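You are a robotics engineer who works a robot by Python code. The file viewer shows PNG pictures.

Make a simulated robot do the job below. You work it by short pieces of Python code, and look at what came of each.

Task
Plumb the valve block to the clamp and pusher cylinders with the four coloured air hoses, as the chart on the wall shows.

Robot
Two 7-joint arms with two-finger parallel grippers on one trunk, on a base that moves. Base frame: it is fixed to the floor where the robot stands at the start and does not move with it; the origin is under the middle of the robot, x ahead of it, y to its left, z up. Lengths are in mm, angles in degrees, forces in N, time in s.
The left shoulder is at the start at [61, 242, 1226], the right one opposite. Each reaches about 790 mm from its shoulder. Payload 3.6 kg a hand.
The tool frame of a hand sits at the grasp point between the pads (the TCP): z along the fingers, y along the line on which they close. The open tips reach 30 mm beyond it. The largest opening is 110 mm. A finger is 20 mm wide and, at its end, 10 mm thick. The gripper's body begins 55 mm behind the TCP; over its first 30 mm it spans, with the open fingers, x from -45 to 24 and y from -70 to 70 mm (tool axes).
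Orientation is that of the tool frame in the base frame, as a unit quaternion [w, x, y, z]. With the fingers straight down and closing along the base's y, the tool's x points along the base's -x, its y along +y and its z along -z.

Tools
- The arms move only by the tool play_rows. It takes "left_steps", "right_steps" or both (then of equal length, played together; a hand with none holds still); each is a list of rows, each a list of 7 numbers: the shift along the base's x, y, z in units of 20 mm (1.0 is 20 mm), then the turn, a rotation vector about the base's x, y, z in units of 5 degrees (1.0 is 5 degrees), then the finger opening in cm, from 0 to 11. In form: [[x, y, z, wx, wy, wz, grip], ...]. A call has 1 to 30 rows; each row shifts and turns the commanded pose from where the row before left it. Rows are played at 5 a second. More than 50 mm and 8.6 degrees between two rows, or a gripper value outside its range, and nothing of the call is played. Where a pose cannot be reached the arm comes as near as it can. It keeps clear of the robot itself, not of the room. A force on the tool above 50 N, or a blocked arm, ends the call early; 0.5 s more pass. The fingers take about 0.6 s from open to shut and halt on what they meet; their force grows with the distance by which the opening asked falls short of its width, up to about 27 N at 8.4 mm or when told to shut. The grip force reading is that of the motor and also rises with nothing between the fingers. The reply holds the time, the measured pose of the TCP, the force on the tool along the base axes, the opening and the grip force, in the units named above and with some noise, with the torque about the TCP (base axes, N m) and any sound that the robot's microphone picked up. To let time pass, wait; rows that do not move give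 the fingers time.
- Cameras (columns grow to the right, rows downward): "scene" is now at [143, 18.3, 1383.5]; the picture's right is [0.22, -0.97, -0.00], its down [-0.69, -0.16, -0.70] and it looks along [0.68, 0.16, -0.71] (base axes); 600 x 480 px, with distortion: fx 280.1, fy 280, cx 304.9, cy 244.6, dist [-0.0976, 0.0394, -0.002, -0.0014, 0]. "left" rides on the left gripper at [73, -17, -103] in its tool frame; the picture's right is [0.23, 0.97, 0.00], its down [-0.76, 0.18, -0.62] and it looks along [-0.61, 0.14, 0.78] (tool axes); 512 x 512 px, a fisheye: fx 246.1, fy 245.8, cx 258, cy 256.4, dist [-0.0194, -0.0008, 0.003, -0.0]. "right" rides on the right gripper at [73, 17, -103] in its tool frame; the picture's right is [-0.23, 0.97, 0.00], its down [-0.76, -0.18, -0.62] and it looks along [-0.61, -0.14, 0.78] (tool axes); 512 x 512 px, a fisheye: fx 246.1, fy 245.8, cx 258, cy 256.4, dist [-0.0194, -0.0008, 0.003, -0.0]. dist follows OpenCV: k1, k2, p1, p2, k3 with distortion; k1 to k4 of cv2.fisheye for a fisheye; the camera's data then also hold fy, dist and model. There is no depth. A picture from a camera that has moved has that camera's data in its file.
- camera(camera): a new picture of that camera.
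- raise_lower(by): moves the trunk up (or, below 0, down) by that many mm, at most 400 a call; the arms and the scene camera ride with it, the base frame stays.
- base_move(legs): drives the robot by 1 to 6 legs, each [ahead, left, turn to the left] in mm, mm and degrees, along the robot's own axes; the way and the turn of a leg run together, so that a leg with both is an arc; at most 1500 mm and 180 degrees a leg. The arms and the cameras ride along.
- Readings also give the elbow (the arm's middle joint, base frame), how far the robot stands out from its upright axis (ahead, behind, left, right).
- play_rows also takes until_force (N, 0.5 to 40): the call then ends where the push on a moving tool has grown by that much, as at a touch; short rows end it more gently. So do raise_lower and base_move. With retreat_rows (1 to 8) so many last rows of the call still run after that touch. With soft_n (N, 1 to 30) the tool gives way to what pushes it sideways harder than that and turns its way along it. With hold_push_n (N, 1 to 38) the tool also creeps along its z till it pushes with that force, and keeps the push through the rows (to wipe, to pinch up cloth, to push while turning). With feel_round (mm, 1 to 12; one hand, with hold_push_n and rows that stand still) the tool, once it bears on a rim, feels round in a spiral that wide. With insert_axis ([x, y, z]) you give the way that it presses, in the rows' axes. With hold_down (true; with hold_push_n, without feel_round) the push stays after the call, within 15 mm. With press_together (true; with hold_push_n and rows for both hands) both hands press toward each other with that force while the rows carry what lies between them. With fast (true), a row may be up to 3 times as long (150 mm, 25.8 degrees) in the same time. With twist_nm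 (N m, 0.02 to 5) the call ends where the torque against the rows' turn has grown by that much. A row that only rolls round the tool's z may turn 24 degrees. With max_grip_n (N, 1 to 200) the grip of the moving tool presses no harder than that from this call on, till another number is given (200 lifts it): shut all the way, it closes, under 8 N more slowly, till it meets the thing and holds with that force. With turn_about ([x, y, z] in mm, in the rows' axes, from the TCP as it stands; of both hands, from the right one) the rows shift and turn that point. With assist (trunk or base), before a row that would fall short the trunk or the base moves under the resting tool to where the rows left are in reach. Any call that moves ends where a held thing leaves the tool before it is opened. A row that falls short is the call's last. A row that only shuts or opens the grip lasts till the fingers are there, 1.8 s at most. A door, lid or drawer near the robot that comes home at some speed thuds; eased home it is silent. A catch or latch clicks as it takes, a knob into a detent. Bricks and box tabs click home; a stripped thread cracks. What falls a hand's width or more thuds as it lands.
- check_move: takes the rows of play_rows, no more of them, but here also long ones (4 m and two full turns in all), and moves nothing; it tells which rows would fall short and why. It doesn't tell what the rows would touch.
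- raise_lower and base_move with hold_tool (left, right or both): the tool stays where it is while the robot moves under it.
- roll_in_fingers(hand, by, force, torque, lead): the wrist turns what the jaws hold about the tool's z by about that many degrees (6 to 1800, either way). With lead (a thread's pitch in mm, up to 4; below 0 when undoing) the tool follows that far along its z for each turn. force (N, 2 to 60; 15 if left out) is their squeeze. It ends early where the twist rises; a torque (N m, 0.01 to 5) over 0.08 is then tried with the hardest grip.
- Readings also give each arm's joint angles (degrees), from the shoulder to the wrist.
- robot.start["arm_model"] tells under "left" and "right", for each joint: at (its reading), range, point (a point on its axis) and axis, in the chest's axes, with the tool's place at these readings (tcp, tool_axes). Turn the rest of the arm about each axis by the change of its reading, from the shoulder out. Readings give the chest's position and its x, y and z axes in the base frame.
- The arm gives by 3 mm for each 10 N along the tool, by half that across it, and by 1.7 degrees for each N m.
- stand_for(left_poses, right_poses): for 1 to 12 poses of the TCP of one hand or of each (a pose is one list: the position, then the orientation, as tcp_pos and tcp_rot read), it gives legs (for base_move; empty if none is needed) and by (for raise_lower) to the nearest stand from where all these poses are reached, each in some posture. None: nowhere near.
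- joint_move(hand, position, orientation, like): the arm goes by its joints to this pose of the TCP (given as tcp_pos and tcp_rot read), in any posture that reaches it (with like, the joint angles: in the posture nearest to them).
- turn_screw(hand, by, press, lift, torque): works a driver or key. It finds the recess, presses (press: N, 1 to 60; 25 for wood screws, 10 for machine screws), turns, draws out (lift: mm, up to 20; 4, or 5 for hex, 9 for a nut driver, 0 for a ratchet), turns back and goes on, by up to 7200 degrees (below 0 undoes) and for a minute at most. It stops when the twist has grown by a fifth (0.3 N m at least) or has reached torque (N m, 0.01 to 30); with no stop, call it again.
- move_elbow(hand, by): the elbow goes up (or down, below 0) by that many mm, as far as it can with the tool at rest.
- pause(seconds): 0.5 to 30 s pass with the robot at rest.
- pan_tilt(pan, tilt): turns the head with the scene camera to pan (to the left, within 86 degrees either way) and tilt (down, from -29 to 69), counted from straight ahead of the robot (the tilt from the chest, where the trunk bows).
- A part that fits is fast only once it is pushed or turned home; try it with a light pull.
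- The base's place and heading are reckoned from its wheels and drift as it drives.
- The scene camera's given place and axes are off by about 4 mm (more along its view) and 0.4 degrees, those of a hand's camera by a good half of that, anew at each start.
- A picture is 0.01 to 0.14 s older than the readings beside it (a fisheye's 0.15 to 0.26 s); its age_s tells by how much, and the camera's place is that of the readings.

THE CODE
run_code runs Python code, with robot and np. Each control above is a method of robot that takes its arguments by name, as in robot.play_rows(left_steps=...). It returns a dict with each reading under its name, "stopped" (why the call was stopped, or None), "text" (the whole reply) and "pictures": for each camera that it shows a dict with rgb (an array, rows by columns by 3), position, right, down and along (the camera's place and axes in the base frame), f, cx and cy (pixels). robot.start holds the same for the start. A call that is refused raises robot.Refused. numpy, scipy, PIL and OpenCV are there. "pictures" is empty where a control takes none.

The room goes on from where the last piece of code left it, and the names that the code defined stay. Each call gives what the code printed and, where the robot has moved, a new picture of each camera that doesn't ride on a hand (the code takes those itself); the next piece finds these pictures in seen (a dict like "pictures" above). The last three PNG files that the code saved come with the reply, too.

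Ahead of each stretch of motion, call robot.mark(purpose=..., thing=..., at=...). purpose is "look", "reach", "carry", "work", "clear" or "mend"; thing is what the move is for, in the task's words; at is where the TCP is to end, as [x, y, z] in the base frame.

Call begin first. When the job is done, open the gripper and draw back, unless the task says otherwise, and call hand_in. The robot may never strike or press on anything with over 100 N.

Request:
begin()

```text
The code runs in /workdir/runs/start0.
time: 0.0
left_tcp_pos: [381.0, 158.3, 1239.6]
left_tcp_rot: [0.0, -0.001, 1.0, 0.0]
left_force: [0.5, -0.1, -0.1]
left_ft_torque: [-0.03, -0.01, 0.02]
left_grip_width: 110.0
left_grip_force: 0.1
left_joint angles: [137.4, 39.5, -100.3, 111.0, 163.5, -115.8, 108.6]
left_elbow: [259.8, 416.4, 1390.7]
right_tcp_pos: [377.7, -162.3, 1155.7]
right_tcp_rot: [0.0, 0.0, 1.0, -0.001]
right_force: [0.0, -0.1, 0.4]
right_ft_torque: [-0.01, -0.03, 0.0]
right_grip_width: 110.1
right_grip_force: 0.1
right_joint angles: [121.7, 43.7, -95.1, 120.7, 148.2, -111.6, 112.8]
right_elbow: [282.4, -434.6, 1330.7]
trunk travel left (down, up): [-341.0, 422.0]
robot x, y, heading: [-2.1, 1.2, -0.0]
stands out: [435.0, 297.0, 484.0, 500.0]
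chest position: [41.8, -0.6, 1227.5]
chest axes: [[0.9935, 0.0, -0.1135], [0.0, 1.0, 0.0], [0.1135, 0.0, 0.9935]]
head pan, tilt: [12.9, 45.4]
at 0 s; pictures: scene
```

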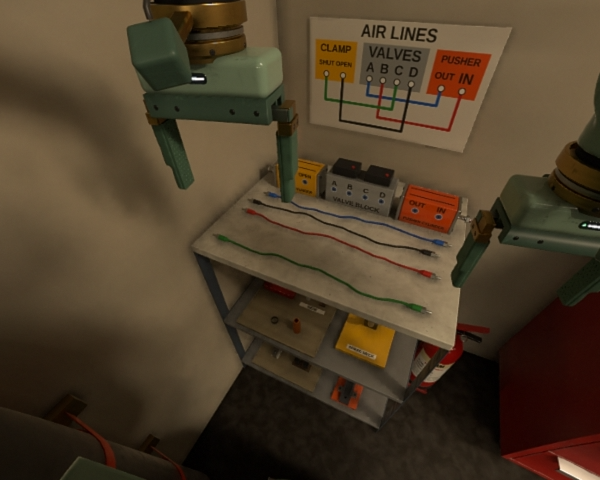

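```python
from PIL import Image
import cv2, json
print(robot.start.keys())
print(robot.start['arm_model'])
def save(p,name,scale=1,crop=None):
    im=Image.fromarray(p['rgb'])
    if crop: im=im.crop(crop)
    if scale!=1: im=im.resize((int(im.width*scale),int(im.height*scale)),Image.LANCZOS)
    im.save(name)
s0=robot.camera(camera='scene')
print(s0.keys()); print({k:v for k,v in s0['pictures']['scene'].items() if k!='rgb'})
l0=robot.camera(camera='left')['pictures']['left']
r0=robot.camera(camera='right')['pictures']['right']
s0=s0['pictures']['scene']
print({k:v for k,v in l0.items() if k!='rgb'})
save(s0,'s0.png',4,(180,0,520,360)); save(l0,'l0.png',2); save(r0,'r0.png',2)
```

```text
dict_keys(['stopped', 'text', 'time', 'left_tcp_pos', 'left_tcp_rot', 'left_force', 'left_ft_torque', 'left_grip_width', 'left_grip_force', 'left_joint angles', 'left_elbow', 'right_tcp_pos', 'right_tcp_rot', 'right_force', 'right_ft_torque', 'right_grip_width', 'right_grip_force', 'right_joint angles', 'right_elbow', 'trunk travel left (down, up)', 'robot x, y, heading', 'stands out', 'chest position', 'chest axes', 'head pan, tilt', 'pictures', 'arm_model'])
{'left': {'at': [137.44, 39.53, -100.26, 110.98, 163.5, -115.83, 108.58], 'range': [[-66.0, 170.0], [-23.0, 147.0], [-147.0, 147.0], [2.0, 144.0], [-164.0, 164.0], [-164.0, 164.0], [-172.0, 172.0]], 'point': [[19.4, 173.7, 0.2], [19.4, 241.7, 0.2], [68.2, 301.3, 53.4], [198.2, 418.2, 187.5], [248.8, 341.3, 217.1], [313.6, 157.8, 239.6], [319.9, 157.8, 185.0]], 'axis': [[0.0, -1.0, 0.0], [-0.7369, 0.0, 0.676], [-0.5214, -0.6365, -0.5684], [0.6485, 0.1374, -0.7487], [-0.3311, 0.9365, -0.115], [-0.8726, 0.2751, 0.4035], [-0.1137, 0.0001, 0.9935]], 'slides': [False, False, False, False, False, False, False], 'tcp': [335.2, 157.8, 50.9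], 'tool_axes': [[-0.9935, -0.0011, -0.1137], [-0.0011, 1.0, -0.0002], [0.1137, -0.0001, -0.9935]]}, 'right': {'at': [121.68, 43.67, -95.11, 120.66, 148.19, -111.56, 112.75], 'range': [[-66.0, 170.0], [-23.0, 147.0], [-147.0, 147.0], [2.0, 144.0], [-164.0, 164.0], [-164.0, 164.0], [-172.0, 172.0]], 'point': [[19.4, -173.7, 0.2], [19.4, -241.7, 0.2], [77.0, -306.3, 35.8], [229.8, -436.1, 127.2], [275.8, -353.2, 145.7], [320.8, -162.8, 155.9], [327.1, -162.8, 101.3]], 'axis': [[0.0, -1.0, 0.0], [0.5256, 0.0, -0.8507], [0.6154, -0.6905, 0.3802], [-0.4712, 0.0644, 0.8797], [0.2298, 0.9719, 0.0519], [0.8504, 0.3352, -0.4056], [0.1144, -0.0001, -0.9934]], 'slides': [False, False, False, False, False, False, False], 'tcp': [342.6, -162.9, -32.8], 'tool_axes': [[-0.9934, -0.0005, -0.1144], [-0.0005, 1.0, -0.0002], [0.1144, -0.0001, -0.9934]]}}
dict_keys(['stopped', 'text', 'taken', 'pictures'])
{'position': array([ 143. ,   18.3, 1383.5]), 'right': array([ 2.237e-01, -9.747e-01, -1.000e-04]), 'down': array([-0.694 , -0.1592, -0.7022]), 'along': array([ 0.6844,  0.1572, -0.712 ]), 'f': 280.1, 'cx': 304.9, 'cy': 244.6, 'fy': 280.0, 'dist': array([-0.0976,  0.0394, -0.002 , -0.0014,  0.    ]), 'model': 'radial', 'age_s': 0.047}
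{'position': array([ 307.9,  140.8, 1342.1]), 'right': array([-2.280e-01,  9.737e-01,  2.000e-04]), 'down': array([0.7619, 0.1782, 0.6227]), 'along': array([ 0.6062,  0.1421, -0.7824]), 'f': 246.1, 'cx': 258.0, 'cy': 256.4, 'fy': 245.8, 'dist': array([-0.0194, -0.0008,  0.003 , -0.    ]), 'model': 'fisheye', 'age_s': 0.182}
at 0 s; pictures: s0.png, l0.png, r0.png
```

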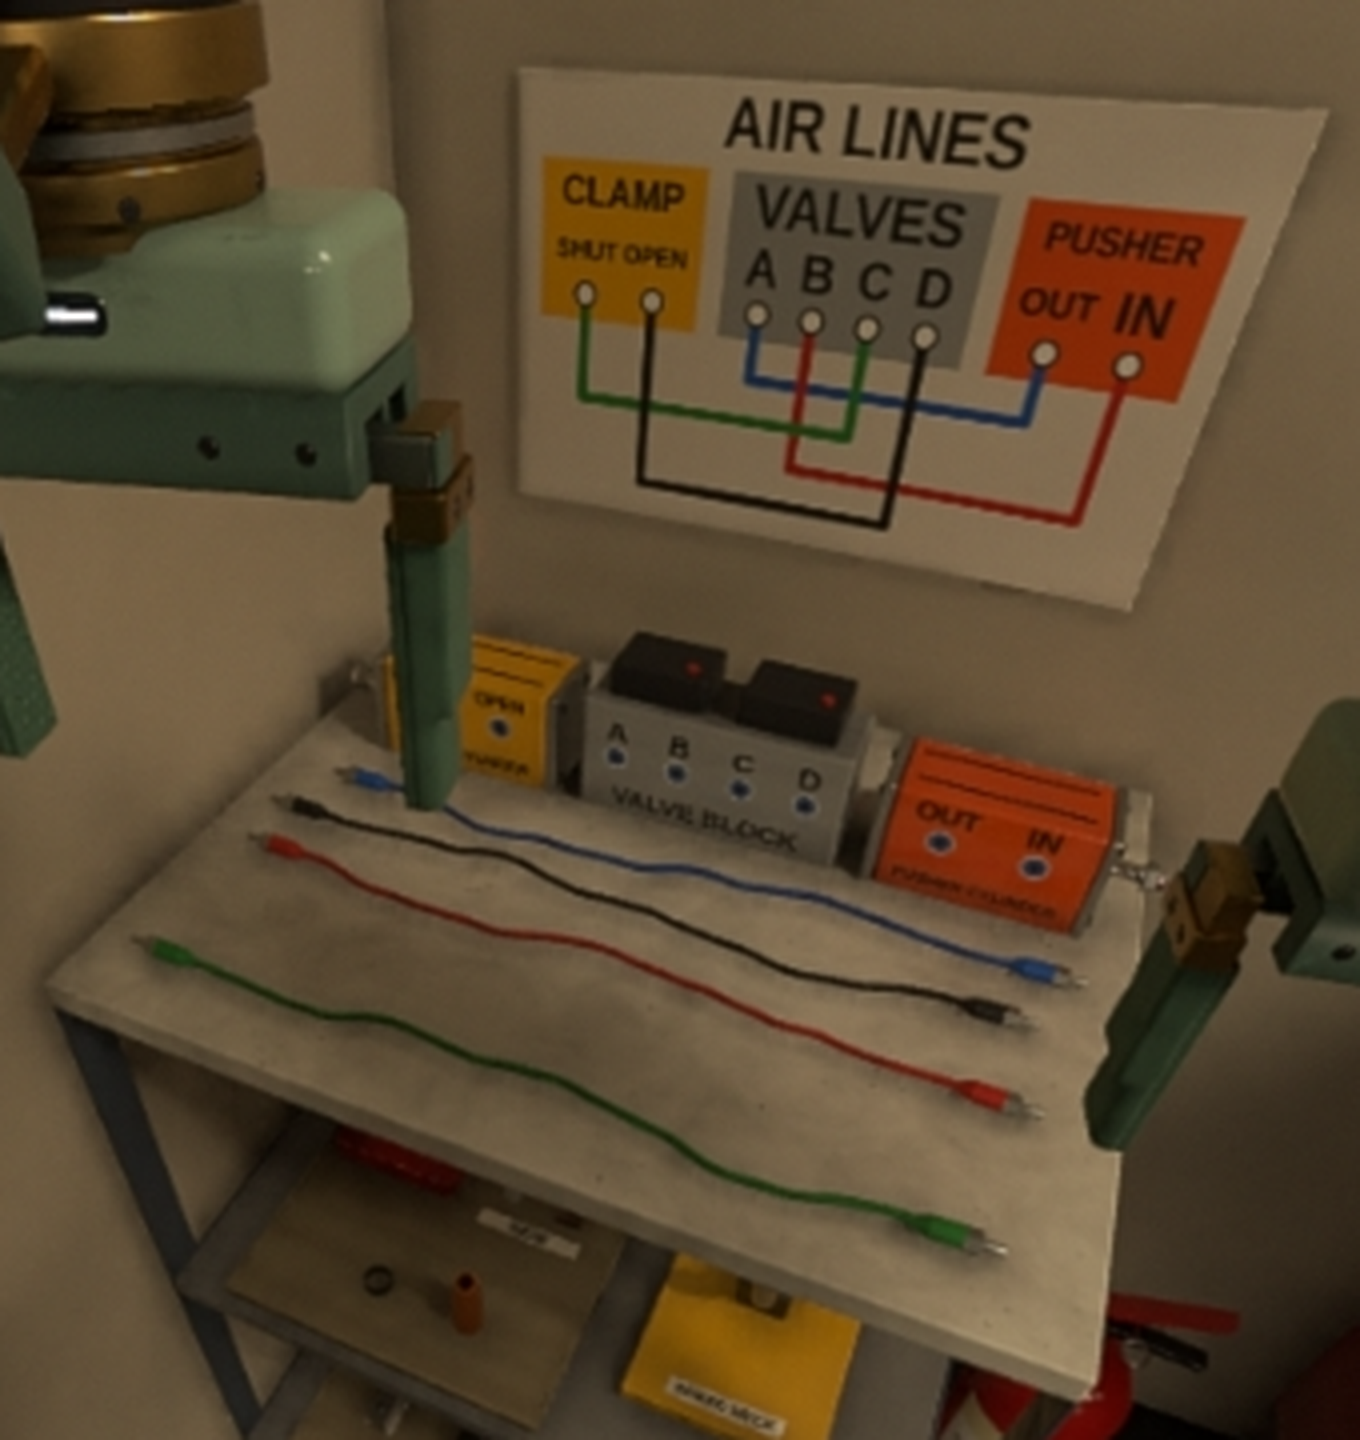

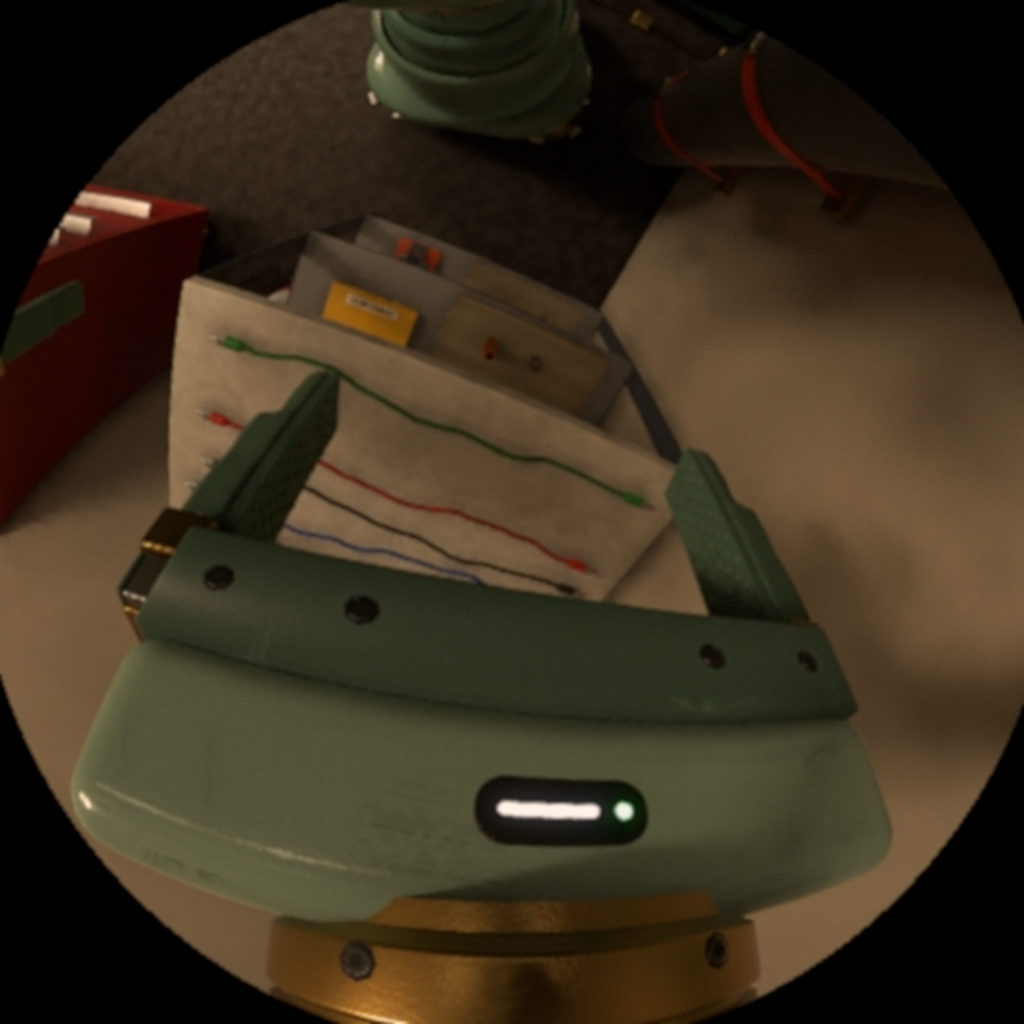

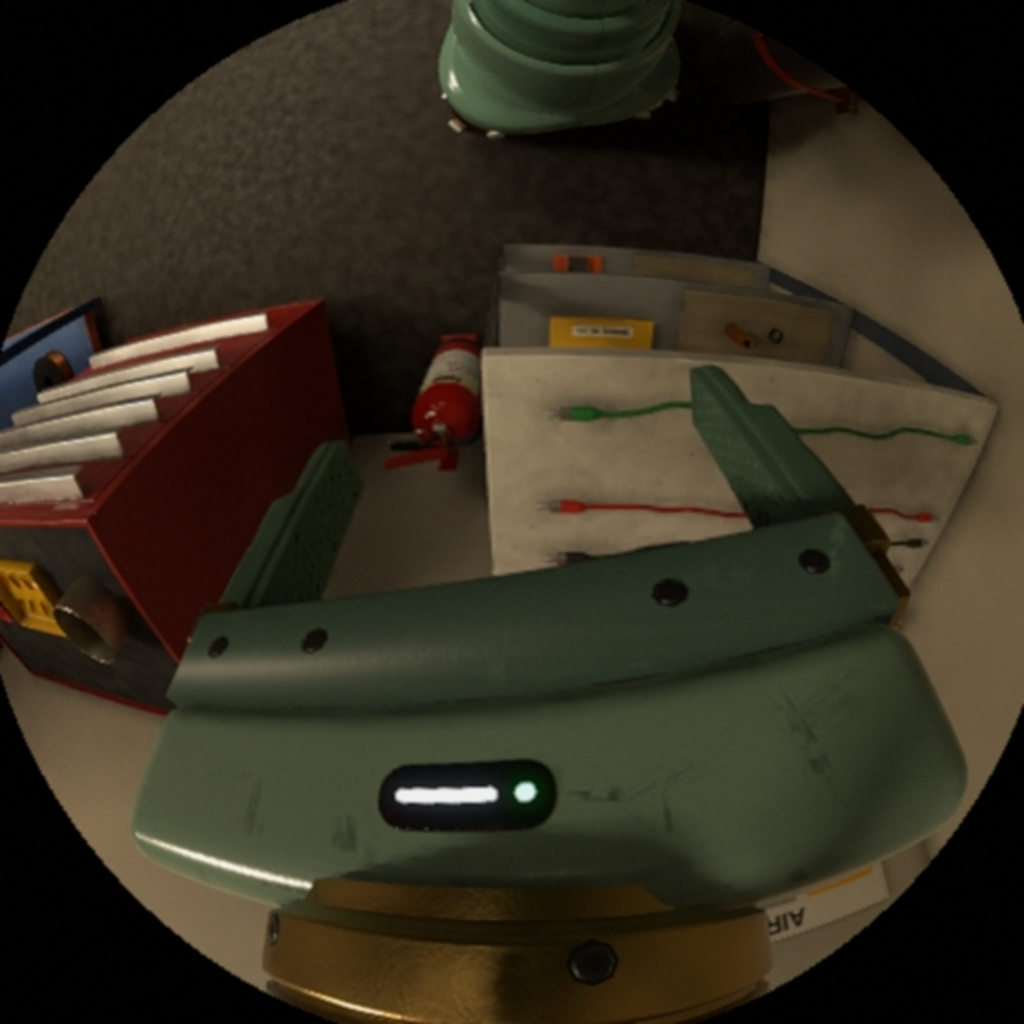

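```python
from scipy.spatial.transform import Rotation as Rot
np.set_printoptions(precision=2,suppress=True,linewidth=150)
def camR(p):
    M=np.array([p['right'],p['down'],p['along']]).T
    U,S,Vt=np.linalg.svd(M); return U@Vt
def Kof(p): return np.array([[p['f'],0,p['cx']],[0,p['fy'],p['cy']],[0,0,1.]])
def ray(p,uv):
    pt=np.array(uv,float).reshape(1,1,2)
    if p['model']=='fisheye': n=cv2.fisheye.undistortPoints(pt,Kof(p),np.array(p['dist'],float).reshape(4,1))
    else: n=cv2.undistortPointsIter(pt,Kof(p),np.array(p['dist'],float),None,None,(3,100,1e-9))
    d=camR(p)@np.array([n[0,0,0],n[0,0,1],1]); return np.array(p['position'],float),d/np.linalg.norm(d)
def proj(p,X):
    X=np.atleast_2d(np.array(X,float)); c=(X-p['position'])@camR(p)
    if p['model']=='fisheye':
        r=np.hypot(c[:,0],c[:,1]); th=np.arctan2(r,c[:,2]); k=p['dist']
        td=th*(1+k[0]*th**2+k[1]*th**4+k[2]*th**6+k[3]*th**8); s=td/np.maximum(r,1e-9)
        o=np.stack([p['f']*c[:,0]*s+p['cx'],p['fy']*c[:,1]*s+p['cy']],1)
    else: o=cv2.projectPoints(c.reshape(-1,1,3),np.zeros(3),np.zeros(3),Kof(p),np.array(p['dist'],float))[0].reshape(-1,2)
    return o[0] if len(o)==1 else o
def tri(obs):
    A=np.zeros((3,3));b=np.zeros(3)
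    for p,uv in obs:
        o,d=ray(p,uv);M=np.eye(3)-np.outer(d,d);A+=M;b+=M@o
    X=np.linalg.solve(A,b)
    return X,[np.round(proj(p,X)-uv,1) for p,uv in obs]
def onz(p,uv,z):
    o,d=ray(p,uv); return o+d*(z-o[2])/d[2]
def snap(c,n=6):
    ps=[robot.camera(camera=c)['pictures'][c] for i in range(n)]
    p=dict(ps[-1]); p['rgbf']=np.mean([q['rgb'].astype(float) for q in ps],0); p['rgb']=np.clip(p['rgbf']+.5,0,255).astype(np.uint8)
    for k in ['position','right','down','along']: p[k]=np.mean([q[k] for q in ps],0)
    return p
S=lambda x,y:((x+.5)/4-.5+180,(y+.5)/4-.5)
H=lambda x,y:((x+.5)/2-.5,(y+.5)/2-.5)
try: ray(s0,(1,1))
except Exception as e: print(e)
for n,o in dict(cornerR=[(s0,S(1101,1371)),(l0,H(185,283)),(r0,H(482,352))],cornerL=[(s0,S(47,984)),(r0,H(998,404))],
  gR=[(s0,S(945,1232)),(l0,H(233,344)),(r0,H(582,413))],gL=[(s0,S(170,952)),(l0,H(632,499)),(r0,H(962,439))],
  rR=[(s0,S(985,1095)),(l0,H(219,419)),(r0,H(570,507))],rL=[(s0,S(283,848)),(l0,H(577,566)),(r0,H(924,517))],
  kL=[(s0,S(306,808)),(l0,H(567,589)),(r0,H(915,543))]).items(): print(n,*tri(o))
s0=snap('scene',8)
save(s0,'s0.png',7,(250,140,480,260))
```

```text
cornerR [ 441.2  -210.82  861.88] [array([-5.1, -0.1]), array([-1.8, -1.6]), array([-2.,  3.])]
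cornerL [571.93 422.21 867.32] [array([ 0. , -0.9]), array([-0.3, -0.9])]
gR [ 510.96 -137.92  865.65] [array([-3. , -1.9]), array([-0.9, -1.2]), array([-2.4,  0.2])]
gL [619.97 358.55 866.14] [array([-0.8, -1.2]), array([-0.4, -0.9]), array([-0.5, -0.2])]
rR [ 614.7  -166.3   864.23] [array([-2.8, -1.3]), array([-0.9, -0.9]), array([-2. ,  0.2])]
rL [742.42 325.07 866.81] [array([-1.1, -1.5]), array([-0.7, -1.3]), array([-0.6, -0. ])]
kL [790.11 324.74 867.87] [array([-1.2, -1.2]), array([-0.9, -0.9]), array([-0.5, -0.1])]
at 0 s; pictures: s0.png
```

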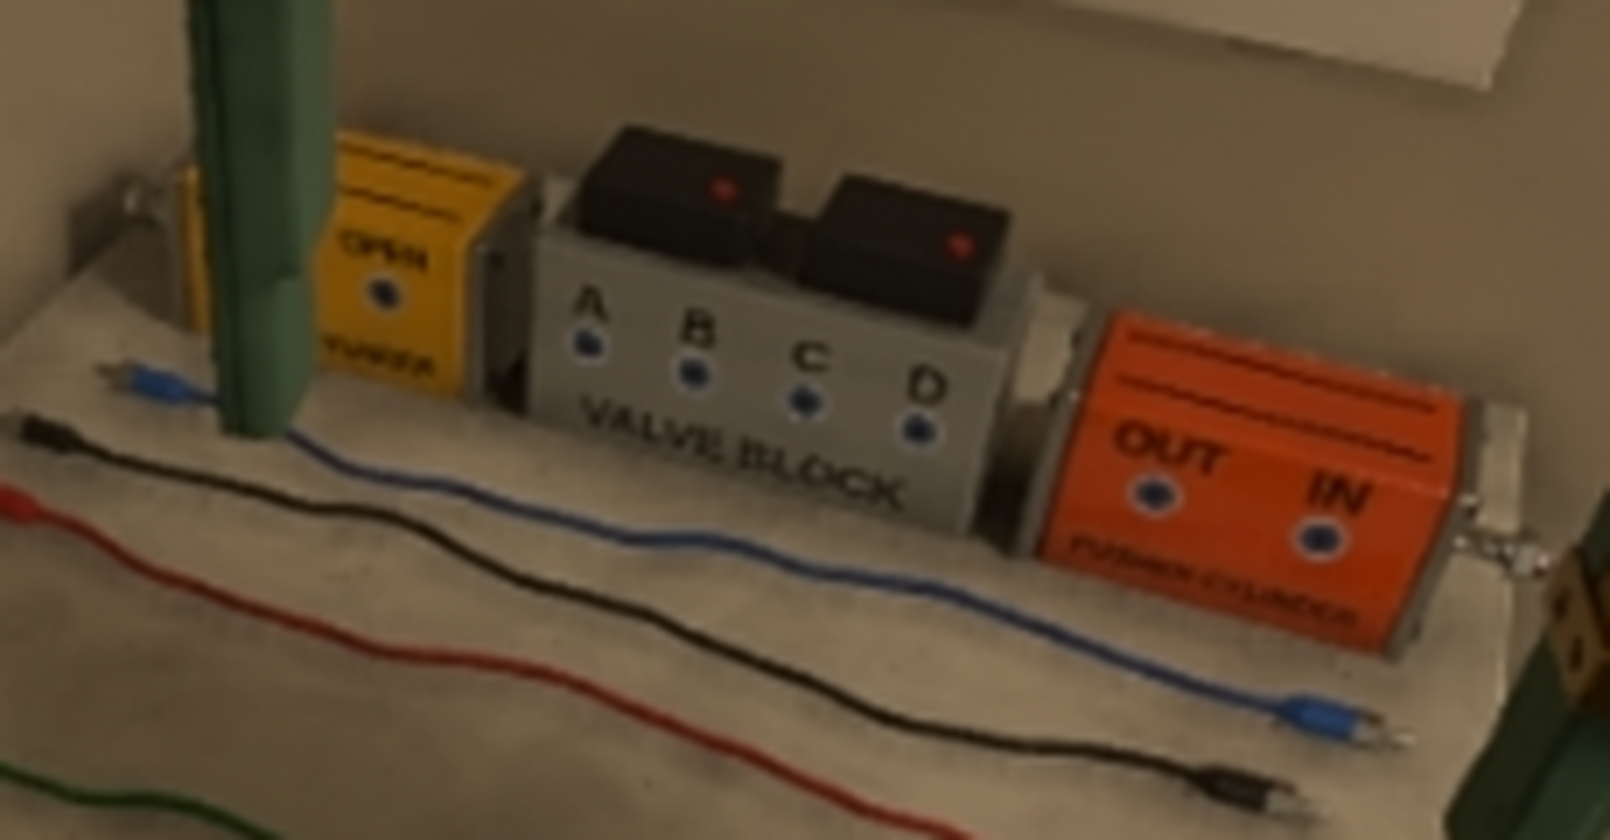

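```python
S7=lambda x,y:((x+.5)/7-.5+250,(y+.5)/7-.5+140)
ZT=860
for n,uv in dict(cR=S(1101,1371),cL=S(47,984),bl=S7(85,275),br=S7(1500,700),v1=S7(527,415),v2=S7(968,535),p1=S7(1038,560),p2=S7(1383,655),c2=S7(463,398),c1=S7(196,328)).items(): print(n,onz(s0,uv,ZT))
# floor / wall
for n,(p,uv) in dict(wl1=(r0,H(760,260)),wl2=(r0,H(770,105)),wl3=(l0,H(600,305)),wl4=(l0,H(680,172)),wb1=(r0,H(355,435)),wb2=(r0,H(415,431)),cab1=(r0,H(325,300)),cab2=(r0,H(350,435)),sw1=(s0,(243,366)),sw2=(s0,(183,462)),sb=(s0,(498,361))).items(): print(n,onz(p,uv,0))
def ortho(p,z,x0,x1,y0,y1,res=1,T=None):
    xs=np.arange(x1,x0,-res);ys=np.arange(y1,y0,-res)
    X,Y=np.meshgrid(xs,ys,indexing='ij');P=np.stack([X.ravel(),Y.ravel(),np.full(X.size,z)],1)
    if T is not None: P=T(P)
    uv=proj(p,P).reshape(X.shape+(2,)).astype(np.float32)
    return cv2.remap(p['rgb'],uv[...,0],uv[...,1],cv2.INTER_CUBIC)
Image.fromarray(ortho(s0,865,400,1050,-350,500,0.6)).save('o.png')
```

```text
cR [ 443.99 -222.    860.  ]
cL [574.84 426.25 860.  ]
bl [922.73 349.78 860.  ]
br [ 762.46 -289.24  860.  ]
v1 [856.74 117.88 860.  ]
v2 [816.27 -78.34 860.  ]
p1 [ 806.49 -107.57  860.  ]
p2 [ 778.98 -245.6   860.  ]
c2 [862.93 148.39 860.  ]
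c1 [890.08 282.79 860.  ]
wl1 [585.5  456.81   0.  ]
wl2 [144.7  547.96   0.  ]
wl3 [578.85 441.28   0.  ]
wl4 [138.53 540.53   0.  ]
wb1 [ 873.21 -781.35    0.  ]
wb2 [ 909.54 -595.07    0.  ]
cab1 [ 452.79 -706.38    0.  ]
cab2 [ 868.82 -797.05    0.  ]
sw1 [582.87 432.5    0.  ]
sw2 [151.74 526.52   0.  ]
sb [ 876.41 -827.08    0.  ]
at 0 s; pictures: o.png
```

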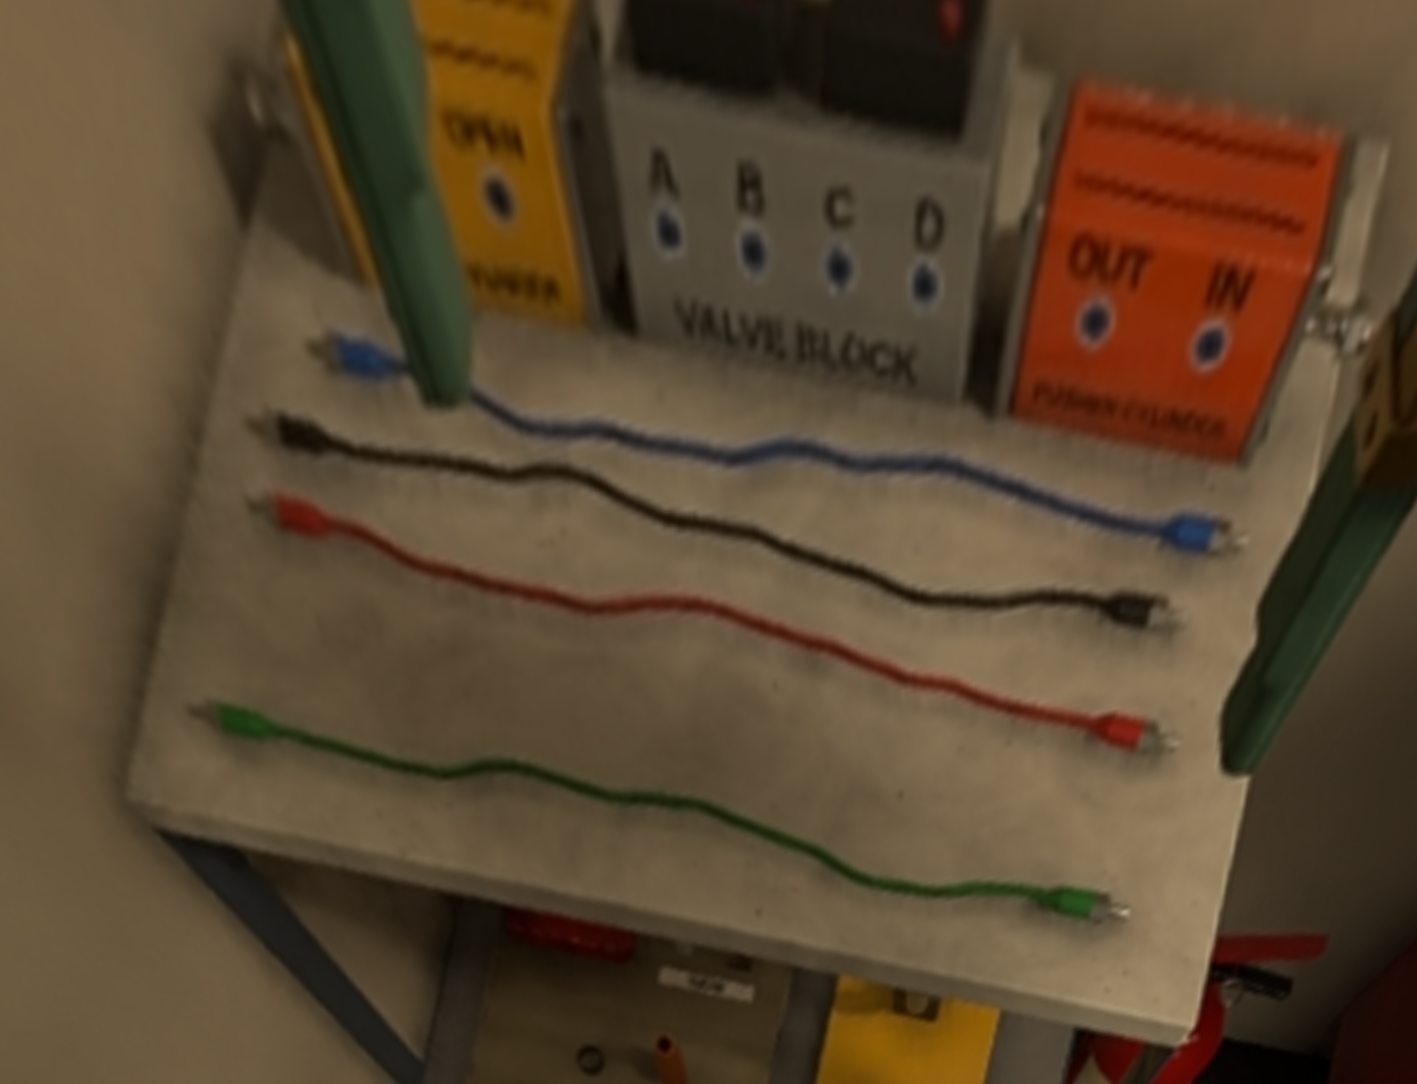

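```python
A0=np.radians(-11.6)
U=np.array([np.cos(A0),np.sin(A0),0]);V=np.array([-np.sin(A0),np.cos(A0),0]);Z=np.array([0,0,1.])
B=np.array([U,V,Z]).T
tb=lambda X:np.array(X,float)@B
fb=lambda X:np.array(X,float)@B.T
def onu(p,uv,u):
    o,d=ray(p,uv); return o+d*(u-o@U)/(d@U)
for n,uv in dict(OPEN=(383,294),A=(589,344),B=(694,373),C=(806,402),D=(919,430),OUT=(1155,494),IN=(1319,539),vtop=(1008,346),vtopL=(540,235),sol=(985,285),solb=(968,325),ptop=(1448,492)).items(): print(n,tb(onu(s0,S7(*uv),815)))
for z in (0,50,100,200,300): print(z,onz(r0,H(540,132),z),onz(r0,H(495,135),z),onz(r0,H(650,115),z),onz(l0,H(460,131),z))
print('strap',tri([(l0,H(835,205)),(r0,H(848,105))]),tri([(l0,H(835,205)),(s0,(68,412))]))
def quat(R):
    q=Rot.from_matrix(R).as_quat(); return [float(q[3]),float(q[0]),float(q[1]),float(q[2])]
def qR(q): return Rot.from_quat([q[1],q[2],q[3],q[0]]).as_matrix()
def toolR(yaw,tilt):
    # plug heading yaw (deg, from bench u), fingers lean forward by tilt
    a=np.radians(yaw);t=np.radians(tilt);d=np.cos(a)*U+np.sin(a)*V
    z=np.sin(t)*d-np.cos(t)*Z;x=-np.cos(t)*d-np.sin(t)*Z
    return np.array([x,np.cross(z,x),z]).T
def pose(uvz,yaw,tilt,off=20):
    R=toolR(yaw,tilt);return fb(uvz)-R[:,2]*off,R
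pl=lambda P:[float(x) for x in P[0]]+quat(P[1])
Lp=[pose((762,444,868),90,30),pose((709,477,868),90,30),pose((535,476,868),90,30),pose((795,420,915),0,30),pose((795,210,915),0,30)]
Rp=[pose((757,-65,868),-90,30),pose((700,-40,868),-90,30),pose((528,-32,868),-90,30),pose((795,165,915),0,30),pose((795,-48,915),0,30)]
print(robot.stand_for(left_poses=[pl(p) for p in Lp],right_poses=[pl(p) for p in Rp]))
print(robot.check_move(left_steps=[[5,3,-5,0,0,10,4]]))
```

```text
OPEN [815.   358.41 904.67]
A [815.   261.35 905.75]
B [815.   214.02 904.72]
C [815.   165.07 904.71]
D [815.   117.2  905.43]
OUT [815.    20.65 904.68]
IN [815.   -43.85 904.19]
vtop [815.    90.97 954.09]
vtopL [815.   286.51 952.63]
sol [815.   105.03 977.81]
solb [815.   107.79 958.91]
ptop [815.   -80.16 939.79]
0 [178.97 -59.48   0.  ] [ 162.76 -164.11    0.  ] [170.73 212.56   0.  ] [185.31 -33.15   0.  ]
50 [184.01 -62.89  50.  ] [ 168.45 -163.36   50.  ] [176.1  198.35  50.  ] [189.87 -26.67  50.  ]
100 [189.05 -66.29 100.  ] [ 174.13 -162.6   100.  ] [181.47 184.13 100.  ] [194.44 -20.19 100.  ]
200 [199.13 -73.11 200.  ] [ 185.5 -161.1  200. ] [192.2  155.69 200.  ] [203.58  -7.23 200.  ]
300 [209.21 -79.92 300.  ] [ 196.87 -159.6   300.  ] [202.94 127.25 300.  ] [212.71   5.73 300.  ]
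strap (array([ -37.39, 1329.83, -574.79]), [array([-9.3,  3.4]), array([ 6.4, -6.7])]) (array([166.75, 565.46, 700.69]), [array([0.2, 0. ]), array([ 0.3, -0. ])])
{'stopped': None, 'text': 'legs: [[150.0, 0.0, 0.0]]\nby: -300.0', 'legs': [[150.0, 0.0, 0.0]], 'by': -300.0, 'pictures': {}}
{'stopped': None, 'text': 'every row is in reach', 'every row is in reach': '', 'pictures': {}}
at 0 s; pictures: scene
```

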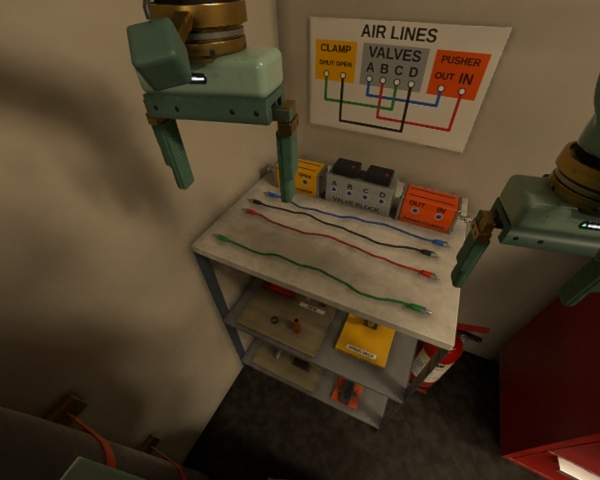

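```python
for n,(p,uv) in dict(s1=(s0,(0,405)),s2=(s0,(120,443)),l1=(l0,H(640,163)),l2=(l0,H(800,170)),l3=(l0,H(940,188)),l4=(l0,H(680,75)),l5=(l0,H(755,38)),l6=(l0,H(627,125)),r1=(r0,H(745,103)),r2=(r0,H(830,92))).items():
    o,d=ray(p,uv);print(n,tb(o),tb(d),np.degrees(np.arctan2(tb(d)[1],tb(d)[0])).round(1),tb(onz(p,uv,0)))
g=lambda p:dict(p,rgb=(255*(p['rgb']/255.)**0.5).astype(np.uint8))
save(g(l0),'l0.png',5,(280,0,500,130))
AM=robot.start['arm_model']
def fk(h,q):
    m=AM[h];R=np.eye(3);t=np.zeros(3);pts=[];axs=[]
    for i in range(7):
        p=np.array(m['point'][i]);a=np.array(m['axis'][i]);a=a/np.linalg.norm(a)
        pts.append(R@p+t);axs.append(R@a)
        Ri=Rot.from_rotvec(a*np.radians(q[i]-m['at'][i])).as_matrix()
        t=t+R@(p-Ri@p);R=R@Ri
    return R@np.array(m['tcp'])+t,R@np.array(m['tool_axes']).T,np.array(pts),np.array(axs)
st=robot.start
C=np.array(st['chest axes']).T;c=np.array(st['chest position'])
for h in ('left','right'):
    P,R,pts,ax=fk(h,st[h+'_joint angles']);print(C@P+c,C@R,pts@C.T+c,sep='\n')
print(robot.check_move(left_steps=[[25,3,-15,0,0,10,4]])['text'])
```

```text
s1 [ 136.4    46.68 1383.5 ] [-0.14  0.7  -0.7 ] 101.3 [-143.68 1449.19    0.  ]
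s2 [ 136.4    46.68 1383.5 ] [-0.1   0.49 -0.87] 101.4 [-21.74 832.22   0.  ]
l1 [ 273.3   199.84 1342.1 ] [-0.15  0.18 -0.97] 129.6 [ 63.83 453.11   0.  ]
l2 [ 273.3   199.84 1342.1 ] [-0.3   0.42 -0.86] 126.2 [-204.62  852.78    0.  ]
l3 [ 273.3   199.84 1342.1 ] [-0.43  0.58 -0.69] 126.6 [-566.92 1332.43    0.  ]
l4 [ 273.3   199.84 1342.1 ] [-0.35  0.16 -0.92] 155.8 [-231.69  426.72    0.  ]
l5 [ 273.3   199.84 1342.1 ] [-0.48  0.22 -0.85] 155.4 [-484.09  546.23    0.  ]
l6 [ 273.3   199.84 1342.1 ] [-0.21  0.13 -0.97] 148.9 [-16.1  374.63   0.  ]
r1 [ 328.75  -80.74 1258.1 ] [-0.2   0.41 -0.89] 116.4 [ 43.93 493.44   0.  ]
r2 [ 328.75  -80.74 1258.1 ] [-0.25  0.54 -0.81] 115.3 [-65.78 755.13   0.  ]
[ 380.5   157.09 1239.54]
[[-1. -0. -0.]
 [-0.  1.  0.]
 [ 0.  0. -1.]]
[[  61.1   173.1  1225.5 ]
 [  61.1   241.1  1225.5 ]
 [ 115.67  300.66 1272.79]
 [ 260.19  417.47 1391.19]
 [ 313.82  340.53 1414.72]
 [ 380.71  156.99 1429.46]
 [ 380.7   157.02 1374.5 ]]
[ 378.34 -163.69 1156.13]
[[-1. -0.  0.]
 [-0.  1. -0.]
 [-0. -0. -1.]]
[[  61.1  -174.3  1225.5 ]
 [  61.1  -242.3  1225.5 ]
 [ 122.32 -306.94 1254.33]
 [ 284.41 -436.83 1327.83]
 [ 332.19 -353.92 1341.02]
 [ 378.01 -163.51 1346.08]
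 [ 378.1  -163.53 1291.12]]
left hand would fall short: row 1 (row 1: the arm is stretched; short by 257.0 mm and 22.0 degrees; no clear posture reaches the last pose from here; it does with the base 200.0 mm ahead and 0.0 to the left and the trunk moved by -300.0; with assist the robot looks for a place from which the rows are in reach)
at 0 s; pictures: scene, l0.png
```

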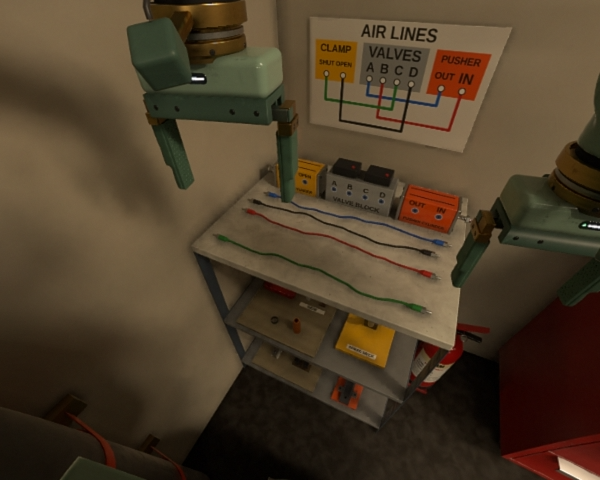

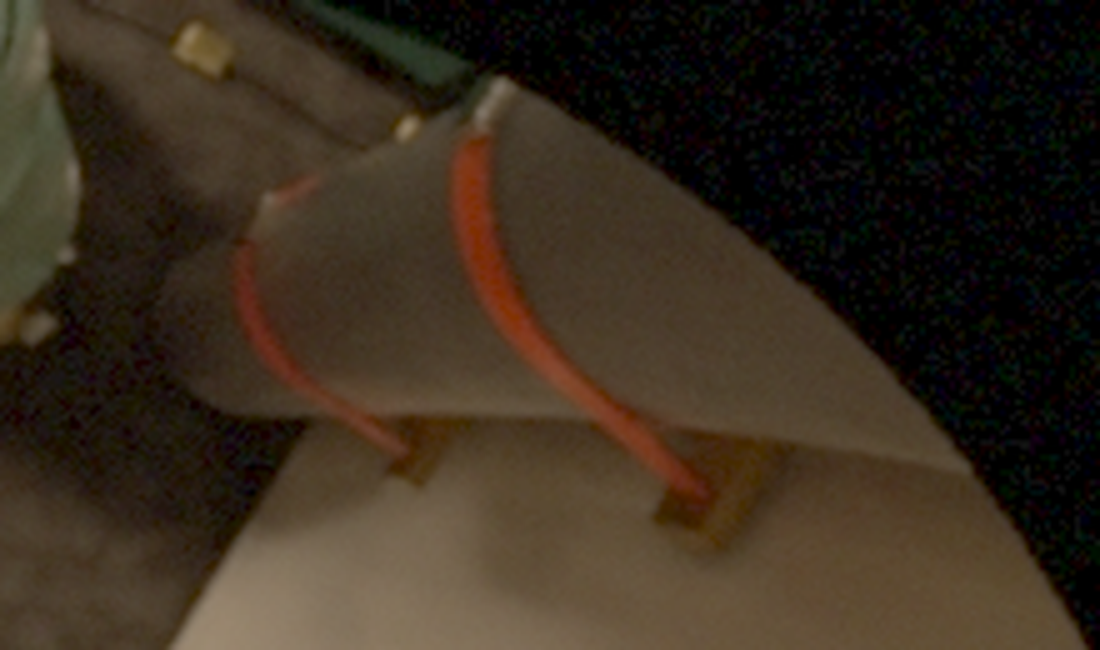

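```python
from scipy.optimize import least_squares
def chest_at(u,v,hd,dz=0,bow=6.5,fwd=44):
    Rz=Rot.from_euler('z',hd-11.6,degrees=True).as_matrix()
    return fb((u,v,1227.5+dz))+Rz@np.array([fwd,0,0]),Rz@Rot.from_euler('y',bow,degrees=True).as_matrix()
def ik(h,P,R,ch,q0,it=60,lim=True):
    c,C=ch;Pc=C.T@(P-c);Rc=C.T@R;q=np.array(q0,float);rg=np.array(AM[h]['range'])
    for k in range(it):
        p,r,pts,ax=fk(h,q)
        e=np.r_[(Pc-p)/300,Rot.from_matrix(Rc@r.T).as_rotvec()]
        if np.linalg.norm(e)<1e-3: break
        J=np.vstack([np.cross(ax,p-pts).T/300,ax.T])
        dq=np.degrees(J.T@np.linalg.solve(J@J.T+1e-3*np.eye(6),e))
        if lim:
            bad=((q+dq)>rg[:,1])&(q>=rg[:,1]-.01)|((q+dq)<rg[:,0])&(q<=rg[:,0]+.01)
            if bad.any():
                J[:,bad]=0;dq=np.degrees(J.T@np.linalg.solve(J@J.T+1e-3*np.eye(6),e))
        q=q+dq*min(1,25/max(abs(dq).max(),1e-9))
        if lim:q=np.clip(q,rg[:,0],rg[:,1])
    return q,np.linalg.norm(e),tb(C@pts[3]+c)
rng=np.random.default_rng(0)
def survey(h,P,R,ch,n=30):
    rg=np.array(AM[h]['range']);out=[]
    for i in range(n):
        q,e,el=ik(h,P,R,ch,rng.uniform(rg[:,0],rg[:,1]),40)
        if e<2e-3: out.append(np.r_[q,el])
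    out=np.array(out)
    if len(out)==0: print('none');return
    for sg in (-1,1):
        o=out[out[:,5]*sg>0]
        if len(o):
            o=o[np.argsort(o[:,9])];print(' branch',sg,len(o));print(np.round(o[np.unique(np.linspace(0,len(o)-1,5).astype(int))]).astype(int))
import time;t=time.time()
ch=chest_at(210,60,0,-60)
for P in Lp: print('L',tb(P[0]));survey('left',*P,ch)
for P in Rp: print('R',tb(P[0]));survey('right',*P,ch)
print(time.time()-t)
```

```text
L [762.   434.   885.32]
 branch -1 4
[[  46    3    3   78   25 -145  130  494  319  943]
 [ 109  -23  136   78 -139  -45   86  566  198 1210]
 [ 113   28 -146   78  117  -81  158  552  433 1225]
 [ 114  -18  147   78 -157  -42   96  569  222 1231]]
 branch 1 7
[[  51  -16   30   78   79  119 -163  506  232  967]
 [  55  -21   40   78   76  109 -161  512  206  987]
 [ 104   36 -125   78 -130   97  -75  539  467 1182]
 [ 111   31 -140   78 -116   86  -70  548  446 1212]
 [ 113  -19  145   78    4   42 -108  569  217 1228]]
L [709.   467.   885.32]
 branch -1 16
[[  40   -7   20   93    2 -135  104  468  274  922]
 [  44  -15   30   93  -15 -122   90  479  236  938]
 [  90   53 -102   93  101 -115  172  484  532 1136]
 [ 118  -17  147   93 -156  -29   84  564  225 1253]
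 [ -58  147   24   93  111  -73  162  527  462 1256]]
 branch 1 4
[[  49  -22   41   93   78  110 -172  491  203  963]
 [ -66  137   41   93 -126   89  -66  510  500 1217]
 [ 116   41 -143   93 -123   86  -64  513  494 1225]
 [ 118   39 -147   93 -119   82  -63  517  485 1235]]
L [535.   466.   885.32]
 branch -1 14
[[  13   -7   19  133   31 -163  117  339  275  860]
 [  18  -16   26  133    5 -142   90  357  226  873]
 [  21  -23   31  133   -7 -130   77  372  194  888]
 [ 121   67 -146  133   96 -106 -167  408  582 1201]
 [ -42  147    1  133   87  -62 -168  489  471 1318]]
 branch 1 8
[[  13   -7   19  133   63  164  149  338  276  860]
 [  13   -7   19  133   63  164  149  338  276  860]
 [  31   70  -43  133  164  151 -103  344  589 1062]
 [  99   74 -119  133 -163  120  -67  384  595 1156]
 [ -42  147    1  133 -127   62  -22  489  471 1318]]
L [785.   420.   932.32]
 branch -1 13
[[  38   20    3   98   64 -125   43  452  409  932]
 [  40   37  -14   98   73 -111   52  437  484  970]
 [  43   43  -22   98   75 -105   55  435  507  992]
 [ 124  -13  143   98  -64  -44  -81  557  248 1288]
 [ -45  147   10   98   93  -17   64  498  467 1308]]
 branch 1 8
[[  47   -8   30   98  122  128  102  493  274  944]
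 [  51  -14   39   98  116  125   96  505  242  963]
 [  90   62  -93   98 -133   68 -155  443  564 1143]
 [ -66  122   53   98 -121   52 -144  457  553 1205]
 [ 126  -10  147   98   92   40   76  555  261 1297]]
L [785.   210.   932.32]
 branch -1 7
[[  39   -9   -9  100   39 -130   54  463  251  922]
 [  39  -10   -8  100   37 -130   53  462  244  922]
 [  67   31  -62  100   75 -107   91  524  440 1038]
 [ 119   24 -134  100   84  -53  101  553  408 1258]
 [ 126   15 -147  100   85  -40  103  551  367 1296]]
 branch 1 6
[[  43    5  -22  100  140  130  156  480  319  930]
 [  75   34  -74  100 -164   99 -148  532  452 1072]
 [  76   34  -75  100 -163   98 -147  533  452 1075]
 [  80   35  -81  100 -159   94 -142  537  456 1094]
 [  89   35  -92  100 -151   87 -135  543  457 1128]]
R [757.   -55.   885.32]
 branch -1 6
[[  51  -22  -11   62   32 -161  169  495  -62  980]
 [  51  -22  -10   62   30 -160  168  495  -61  980]
 [  51  -23   -9   62   26 -157  164  493  -56  981]
 [  71    3  -67   62  111 -164 -150  560 -172 1040]
 [ 110   -9 -147   62  144  -89  171  576 -116 1213]]
 branch 1 7
[[  51  -20  -13   62   69  164 -156  498  -67  979]
 [  75    5  -76   62  164  152 -103  568 -179 1060]
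 [  87    5  -97   62 -159  131  -81  581 -183 1108]
 [  90    5 -102   62 -150  126  -76  584 -180 1122]
 [ 108   -7 -142   62  -95   92  -61  579 -127 1206]]
R [700.   -30.   885.32]
 branch 1 4
[[  76    7  -82   77  164  163  -98  568 -192 1060]
 [  85    7  -95   77 -164  140  -74  580 -193 1101]
 [  88    7 -100   77 -155  134  -69  583 -191 1116]
 [ 112   -6 -138   77  -96   91  -48  576 -127 1227]]
R [528.   -22.   885.32]
 branch -1 1
[[  98    6 -114  113  131 -119 -122  587 -187 1162]]
R [785.   165.   932.32]
 branch -1 10
[[  58  -23  -41   61   35 -113   83  507  -42 1011]
 [  60  -21  -45   61   40 -113   86  515  -50 1015]
 [  70  -14  -63   61   59 -109   96  545  -80 1047]
 [  74  -12  -69   61   64 -106   98  554  -88 1062]
 [ 116  -23 -139   61  119  -54   97  545  -42 1237]]
 branch 1 2
[[  87  -10  -89   61 -157   94 -133  571  -98 1114]
 [ 116  -23 -139   61  -89   54 -112  545  -42 1237]]
R [785.   -48.   932.32]
 branch -1 7
[[  40  -11  -14   97   36 -129   58  465 -115  927]
 [  38  -20   -6   97   24 -125   47  453  -74  932]
 [  57   18  -49   97   68 -120   89  521 -256  988]
 [  64   22  -58   97   72 -114   93  532 -277 1017]
 [ 126    8 -146   97   89  -40  105  557 -210 1297]]
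 branch 1 8
[[  40  -11  -14   97  124  129  146  465 -114  927]
 [  38  -20   -5   97  116  124  139  452  -71  933]
 [  87   28  -90   97 -154   91 -134  558 -305 1119]
 [ 114   20 -127   97 -127   61 -109  566 -267 1240]
 [ 123   11 -142   97 -115   45  -99  560 -225 1285]]
1.8755943775177002
at 0 s; pictures: none, as the robot has not moved
```

```python
def toolR(yaw,tilt,rev=True):
    a=np.radians(yaw);t=np.radians(tilt);d=np.cos(a)*U+np.sin(a)*V
    z=np.sin(t)*d-np.cos(t)*Z;x=(np.cos(t)*d+np.sin(t)*Z)*(1 if rev else -1)
    return np.array([x,np.cross(z,x),z]).T
ends=dict(g=((535,476),(528,-32)),r=((662,467),(636,-39)),k=((709,477),(705,-30)),b=((762,444),(757,-58)))
prt=dict(g=(422,165),r=(214,-44),k=(358,117),b=(261,20))
def simpath(ch,tilt,order='grkb',q0=None,verbose=True):
    res={}
    for hi,h in enumerate(('left','right')):
        sg=1 if hi==0 else -1
        q=np.array(st[h+'_joint angles']) if q0 is None else np.array(q0[hi],float)
        p,r,_,_=fk(h,q);p=tb(ch[1]@p+ch[0])
        W=[('s',np.r_[p-[0,0,20],180*sg,0])] if q0 is None else []
        for c_ in order:
            e=ends[c_][hi]
            W+=[('pre',np.r_[e,960,90*sg,tilt]),('grasp'+c_,np.r_[e,868,90*sg,tilt]),('back',np.r_[530,e[1]-40,930,70*sg,tilt]),('ins',np.r_[795,prt[c_][hi],905,0,tilt]),('up',np.r_[770,prt[c_][hi],970,0,tilt])]
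        mv=-1e9;me=0;m6=0;mz=1e9
        for (n0,a),(n1,b) in zip(W[:-1],W[1:]):
            for s in np.linspace(0,1,13)[1:]:
                w=a+(b-a)*s;q,e,el=ik(h,*pose(w[:3],w[3],w[4]),ch,q);mv=max(mv,el[1]*sg);me=max(me,e);m6=max(m6,abs(q[5]));mz=min(mz,el[2])
            if verbose and n1 not in('pre','up'): print(h,n1,q.round(),el.round(),round(e,3))
        res[h]=(round(mv),round(me,3),round(m6),round(mz))
    return res
print(simpath(chest_at(210,40,0,0),30))
for u0,v0,hd,dz in [(180,0,0,0),(210,0,0,0),(210,0,10,0),(210,0,10,60),(210,60,0,60),(230,60,0,100),(210,-40,15,0)]:
    for tl in (20,30): print(u0,v0,hd,dz,tl,simpath(chest_at(u0,v0,hd,dz),tl,verbose=False))
```

```text
left graspg [  71.   75. -100.  125.   85. -114.    7.] [ 371.  575. 1174.] 0.0
left back [  76.   78.  -98.  141.   88. -123.   -0.] [ 359.  581. 1190.] 0.0
left ins [  79.   61.  -91.   91.   76.  -58. -123.] [ 440.  541. 1172.] 0.0
left graspr [  80.   57. -101.   99.   91. -109.   -5.] [ 457.  529. 1167.] 0.0
left back [  84.   76. -106.  142.   89. -123.    3.] [ 372.  578. 1195.] 0.001
left ins [ 82.  37. -95.  96.  69. -77. -88.] [ 531.  446. 1155.] 0.0
left graspk [  84.   51. -104.   86.   92. -103.  -14.] [ 484.  507. 1172.] 0.0
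left back [  88.   78. -111.  141.   87. -119.   -1.] [ 364.  581. 1202.] 0.0
left ins [  88.   55. -103.   96.   72.  -59. -108.] [ 473.  521. 1188.] 0.0
left graspb [  88.   39. -111.   71.   97.  -98.  -19.] [ 530.  455. 1178.] 0.0
left back [ 100.   68. -123.  142.   91. -120.   10.] [ 412.  562. 1217.] 0.0
left ins [  92.   42. -109.   98.   70.  -65.  -90.] [ 522.  470. 1196.] 0.0
right graspg [  79.    5. -107.  105.  126. -135.   65.] [ 570. -204. 1124.] 0.001
right back [  88.   13. -106.  123.  129. -141.   58.] [ 579. -243. 1173.] 0.0
right ins [ 71. -18. -77.  48.  58. -90. -86.] [ 537.  -80. 1109.] 0.0
right graspr [  74.    7.  -94.   84.  120. -144.   47.] [ 562. -209. 1104.] 0.001
right back [  87.   15. -105.  124.  131. -144.   60.] [ 577. -253. 1166.] 0.0
right ins [  59.   19.  -63.   90.   60. -102.  -91.] [ 522. -277. 1050.] 0.0
right graspk [  70.   -1.  -83.   63.  107. -144.   29.] [ 555. -169. 1092.] 0.001
right back [  86.   13. -105.  123.  132. -145.   61.] [ 577. -244. 1163.] 0.0
right ins [ 68.  -7. -74.  63.  58. -97. -84.] [ 546. -134. 1088.] 0.0
right graspb [  67.   -5.  -67.   48.   85. -140.    9.] [ 547. -150. 1082.] 0.0
right back [  83.   19. -102.  127.  135. -154.   65.] [ 567. -277. 1147.] 0.0
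right ins [  62.    9.  -67.   82.   59. -102.  -86.] [ 538. -225. 1059.] 0.0
{'left': (585, np.float64(0.001), 140, 1155), 'right': (390, np.float64(0.001), 164, 995)}
180 0 0 0 20 {'left': (551, np.float64(0.001), 133, 1163), 'right': (428, np.float64(0.207), 143, 1077)}
180 0 0 0 30 {'left': (546, np.float64(0.001), 140, 1158), 'right': (426, np.float64(0.784), 157, 1048)}
210 0 0 0 20 {'left': (554, np.float64(0.001), 133, 1178), 'right': (428, np.float64(0.188), 144, 1071)}
210 0 0 0 30 {'left': (551, np.float64(0.001), 140, 1171), 'right': (427, np.float64(0.141), 164, 1007)}
210 0 10 0 20 {'left': (554, np.float64(0.001), 134, 1123), 'right': (375, np.float64(0.001), 164, 989)}
210 0 10 0 30 {'left': (549, np.float64(0.001), 142, 1119), 'right': (374, np.float64(0.001), 164, 999)}
210 0 10 60 20 {'left': (550, np.float64(0.001), 128, 1171), 'right': (375, np.float64(0.001), 138, 1112)}
210 0 10 60 30 {'left': (543, np.float64(0.001), 135, 1171), 'right': (375, np.float64(0.001), 164, 1047)}
210 60 0 60 20 {'left': (604, np.float64(0.001), 125, 1197), 'right': (373, np.float64(0.001), 140, 1103)}
210 60 0 60 30 {'left': (594, np.float64(0.001), 132, 1200), 'right': (371, np.float64(0.001), 164, 1046)}
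230 60 0 100 20 {'left': (603, np.float64(0.0), 121, 1232), 'right': (373, np.float64(0.001), 127, 1148)}
230 60 0 100 30 {'left': (592, np.float64(0.0), 128, 1226), 'right': (372, np.float64(0.001), 138, 1152)}
210 -40 15 0 20 {'left': (514, np.float64(0.001), 136, 1107), 'right': (382, np.float64(0.001), 164, 989)}
210 -40 15 0 30 {'left': (511, np.float64(0.001), 144, 1103), 'right': (381, np.float64(0.001), 164, 999)}
at 0 s; pictures: none, as the robot has not moved
```

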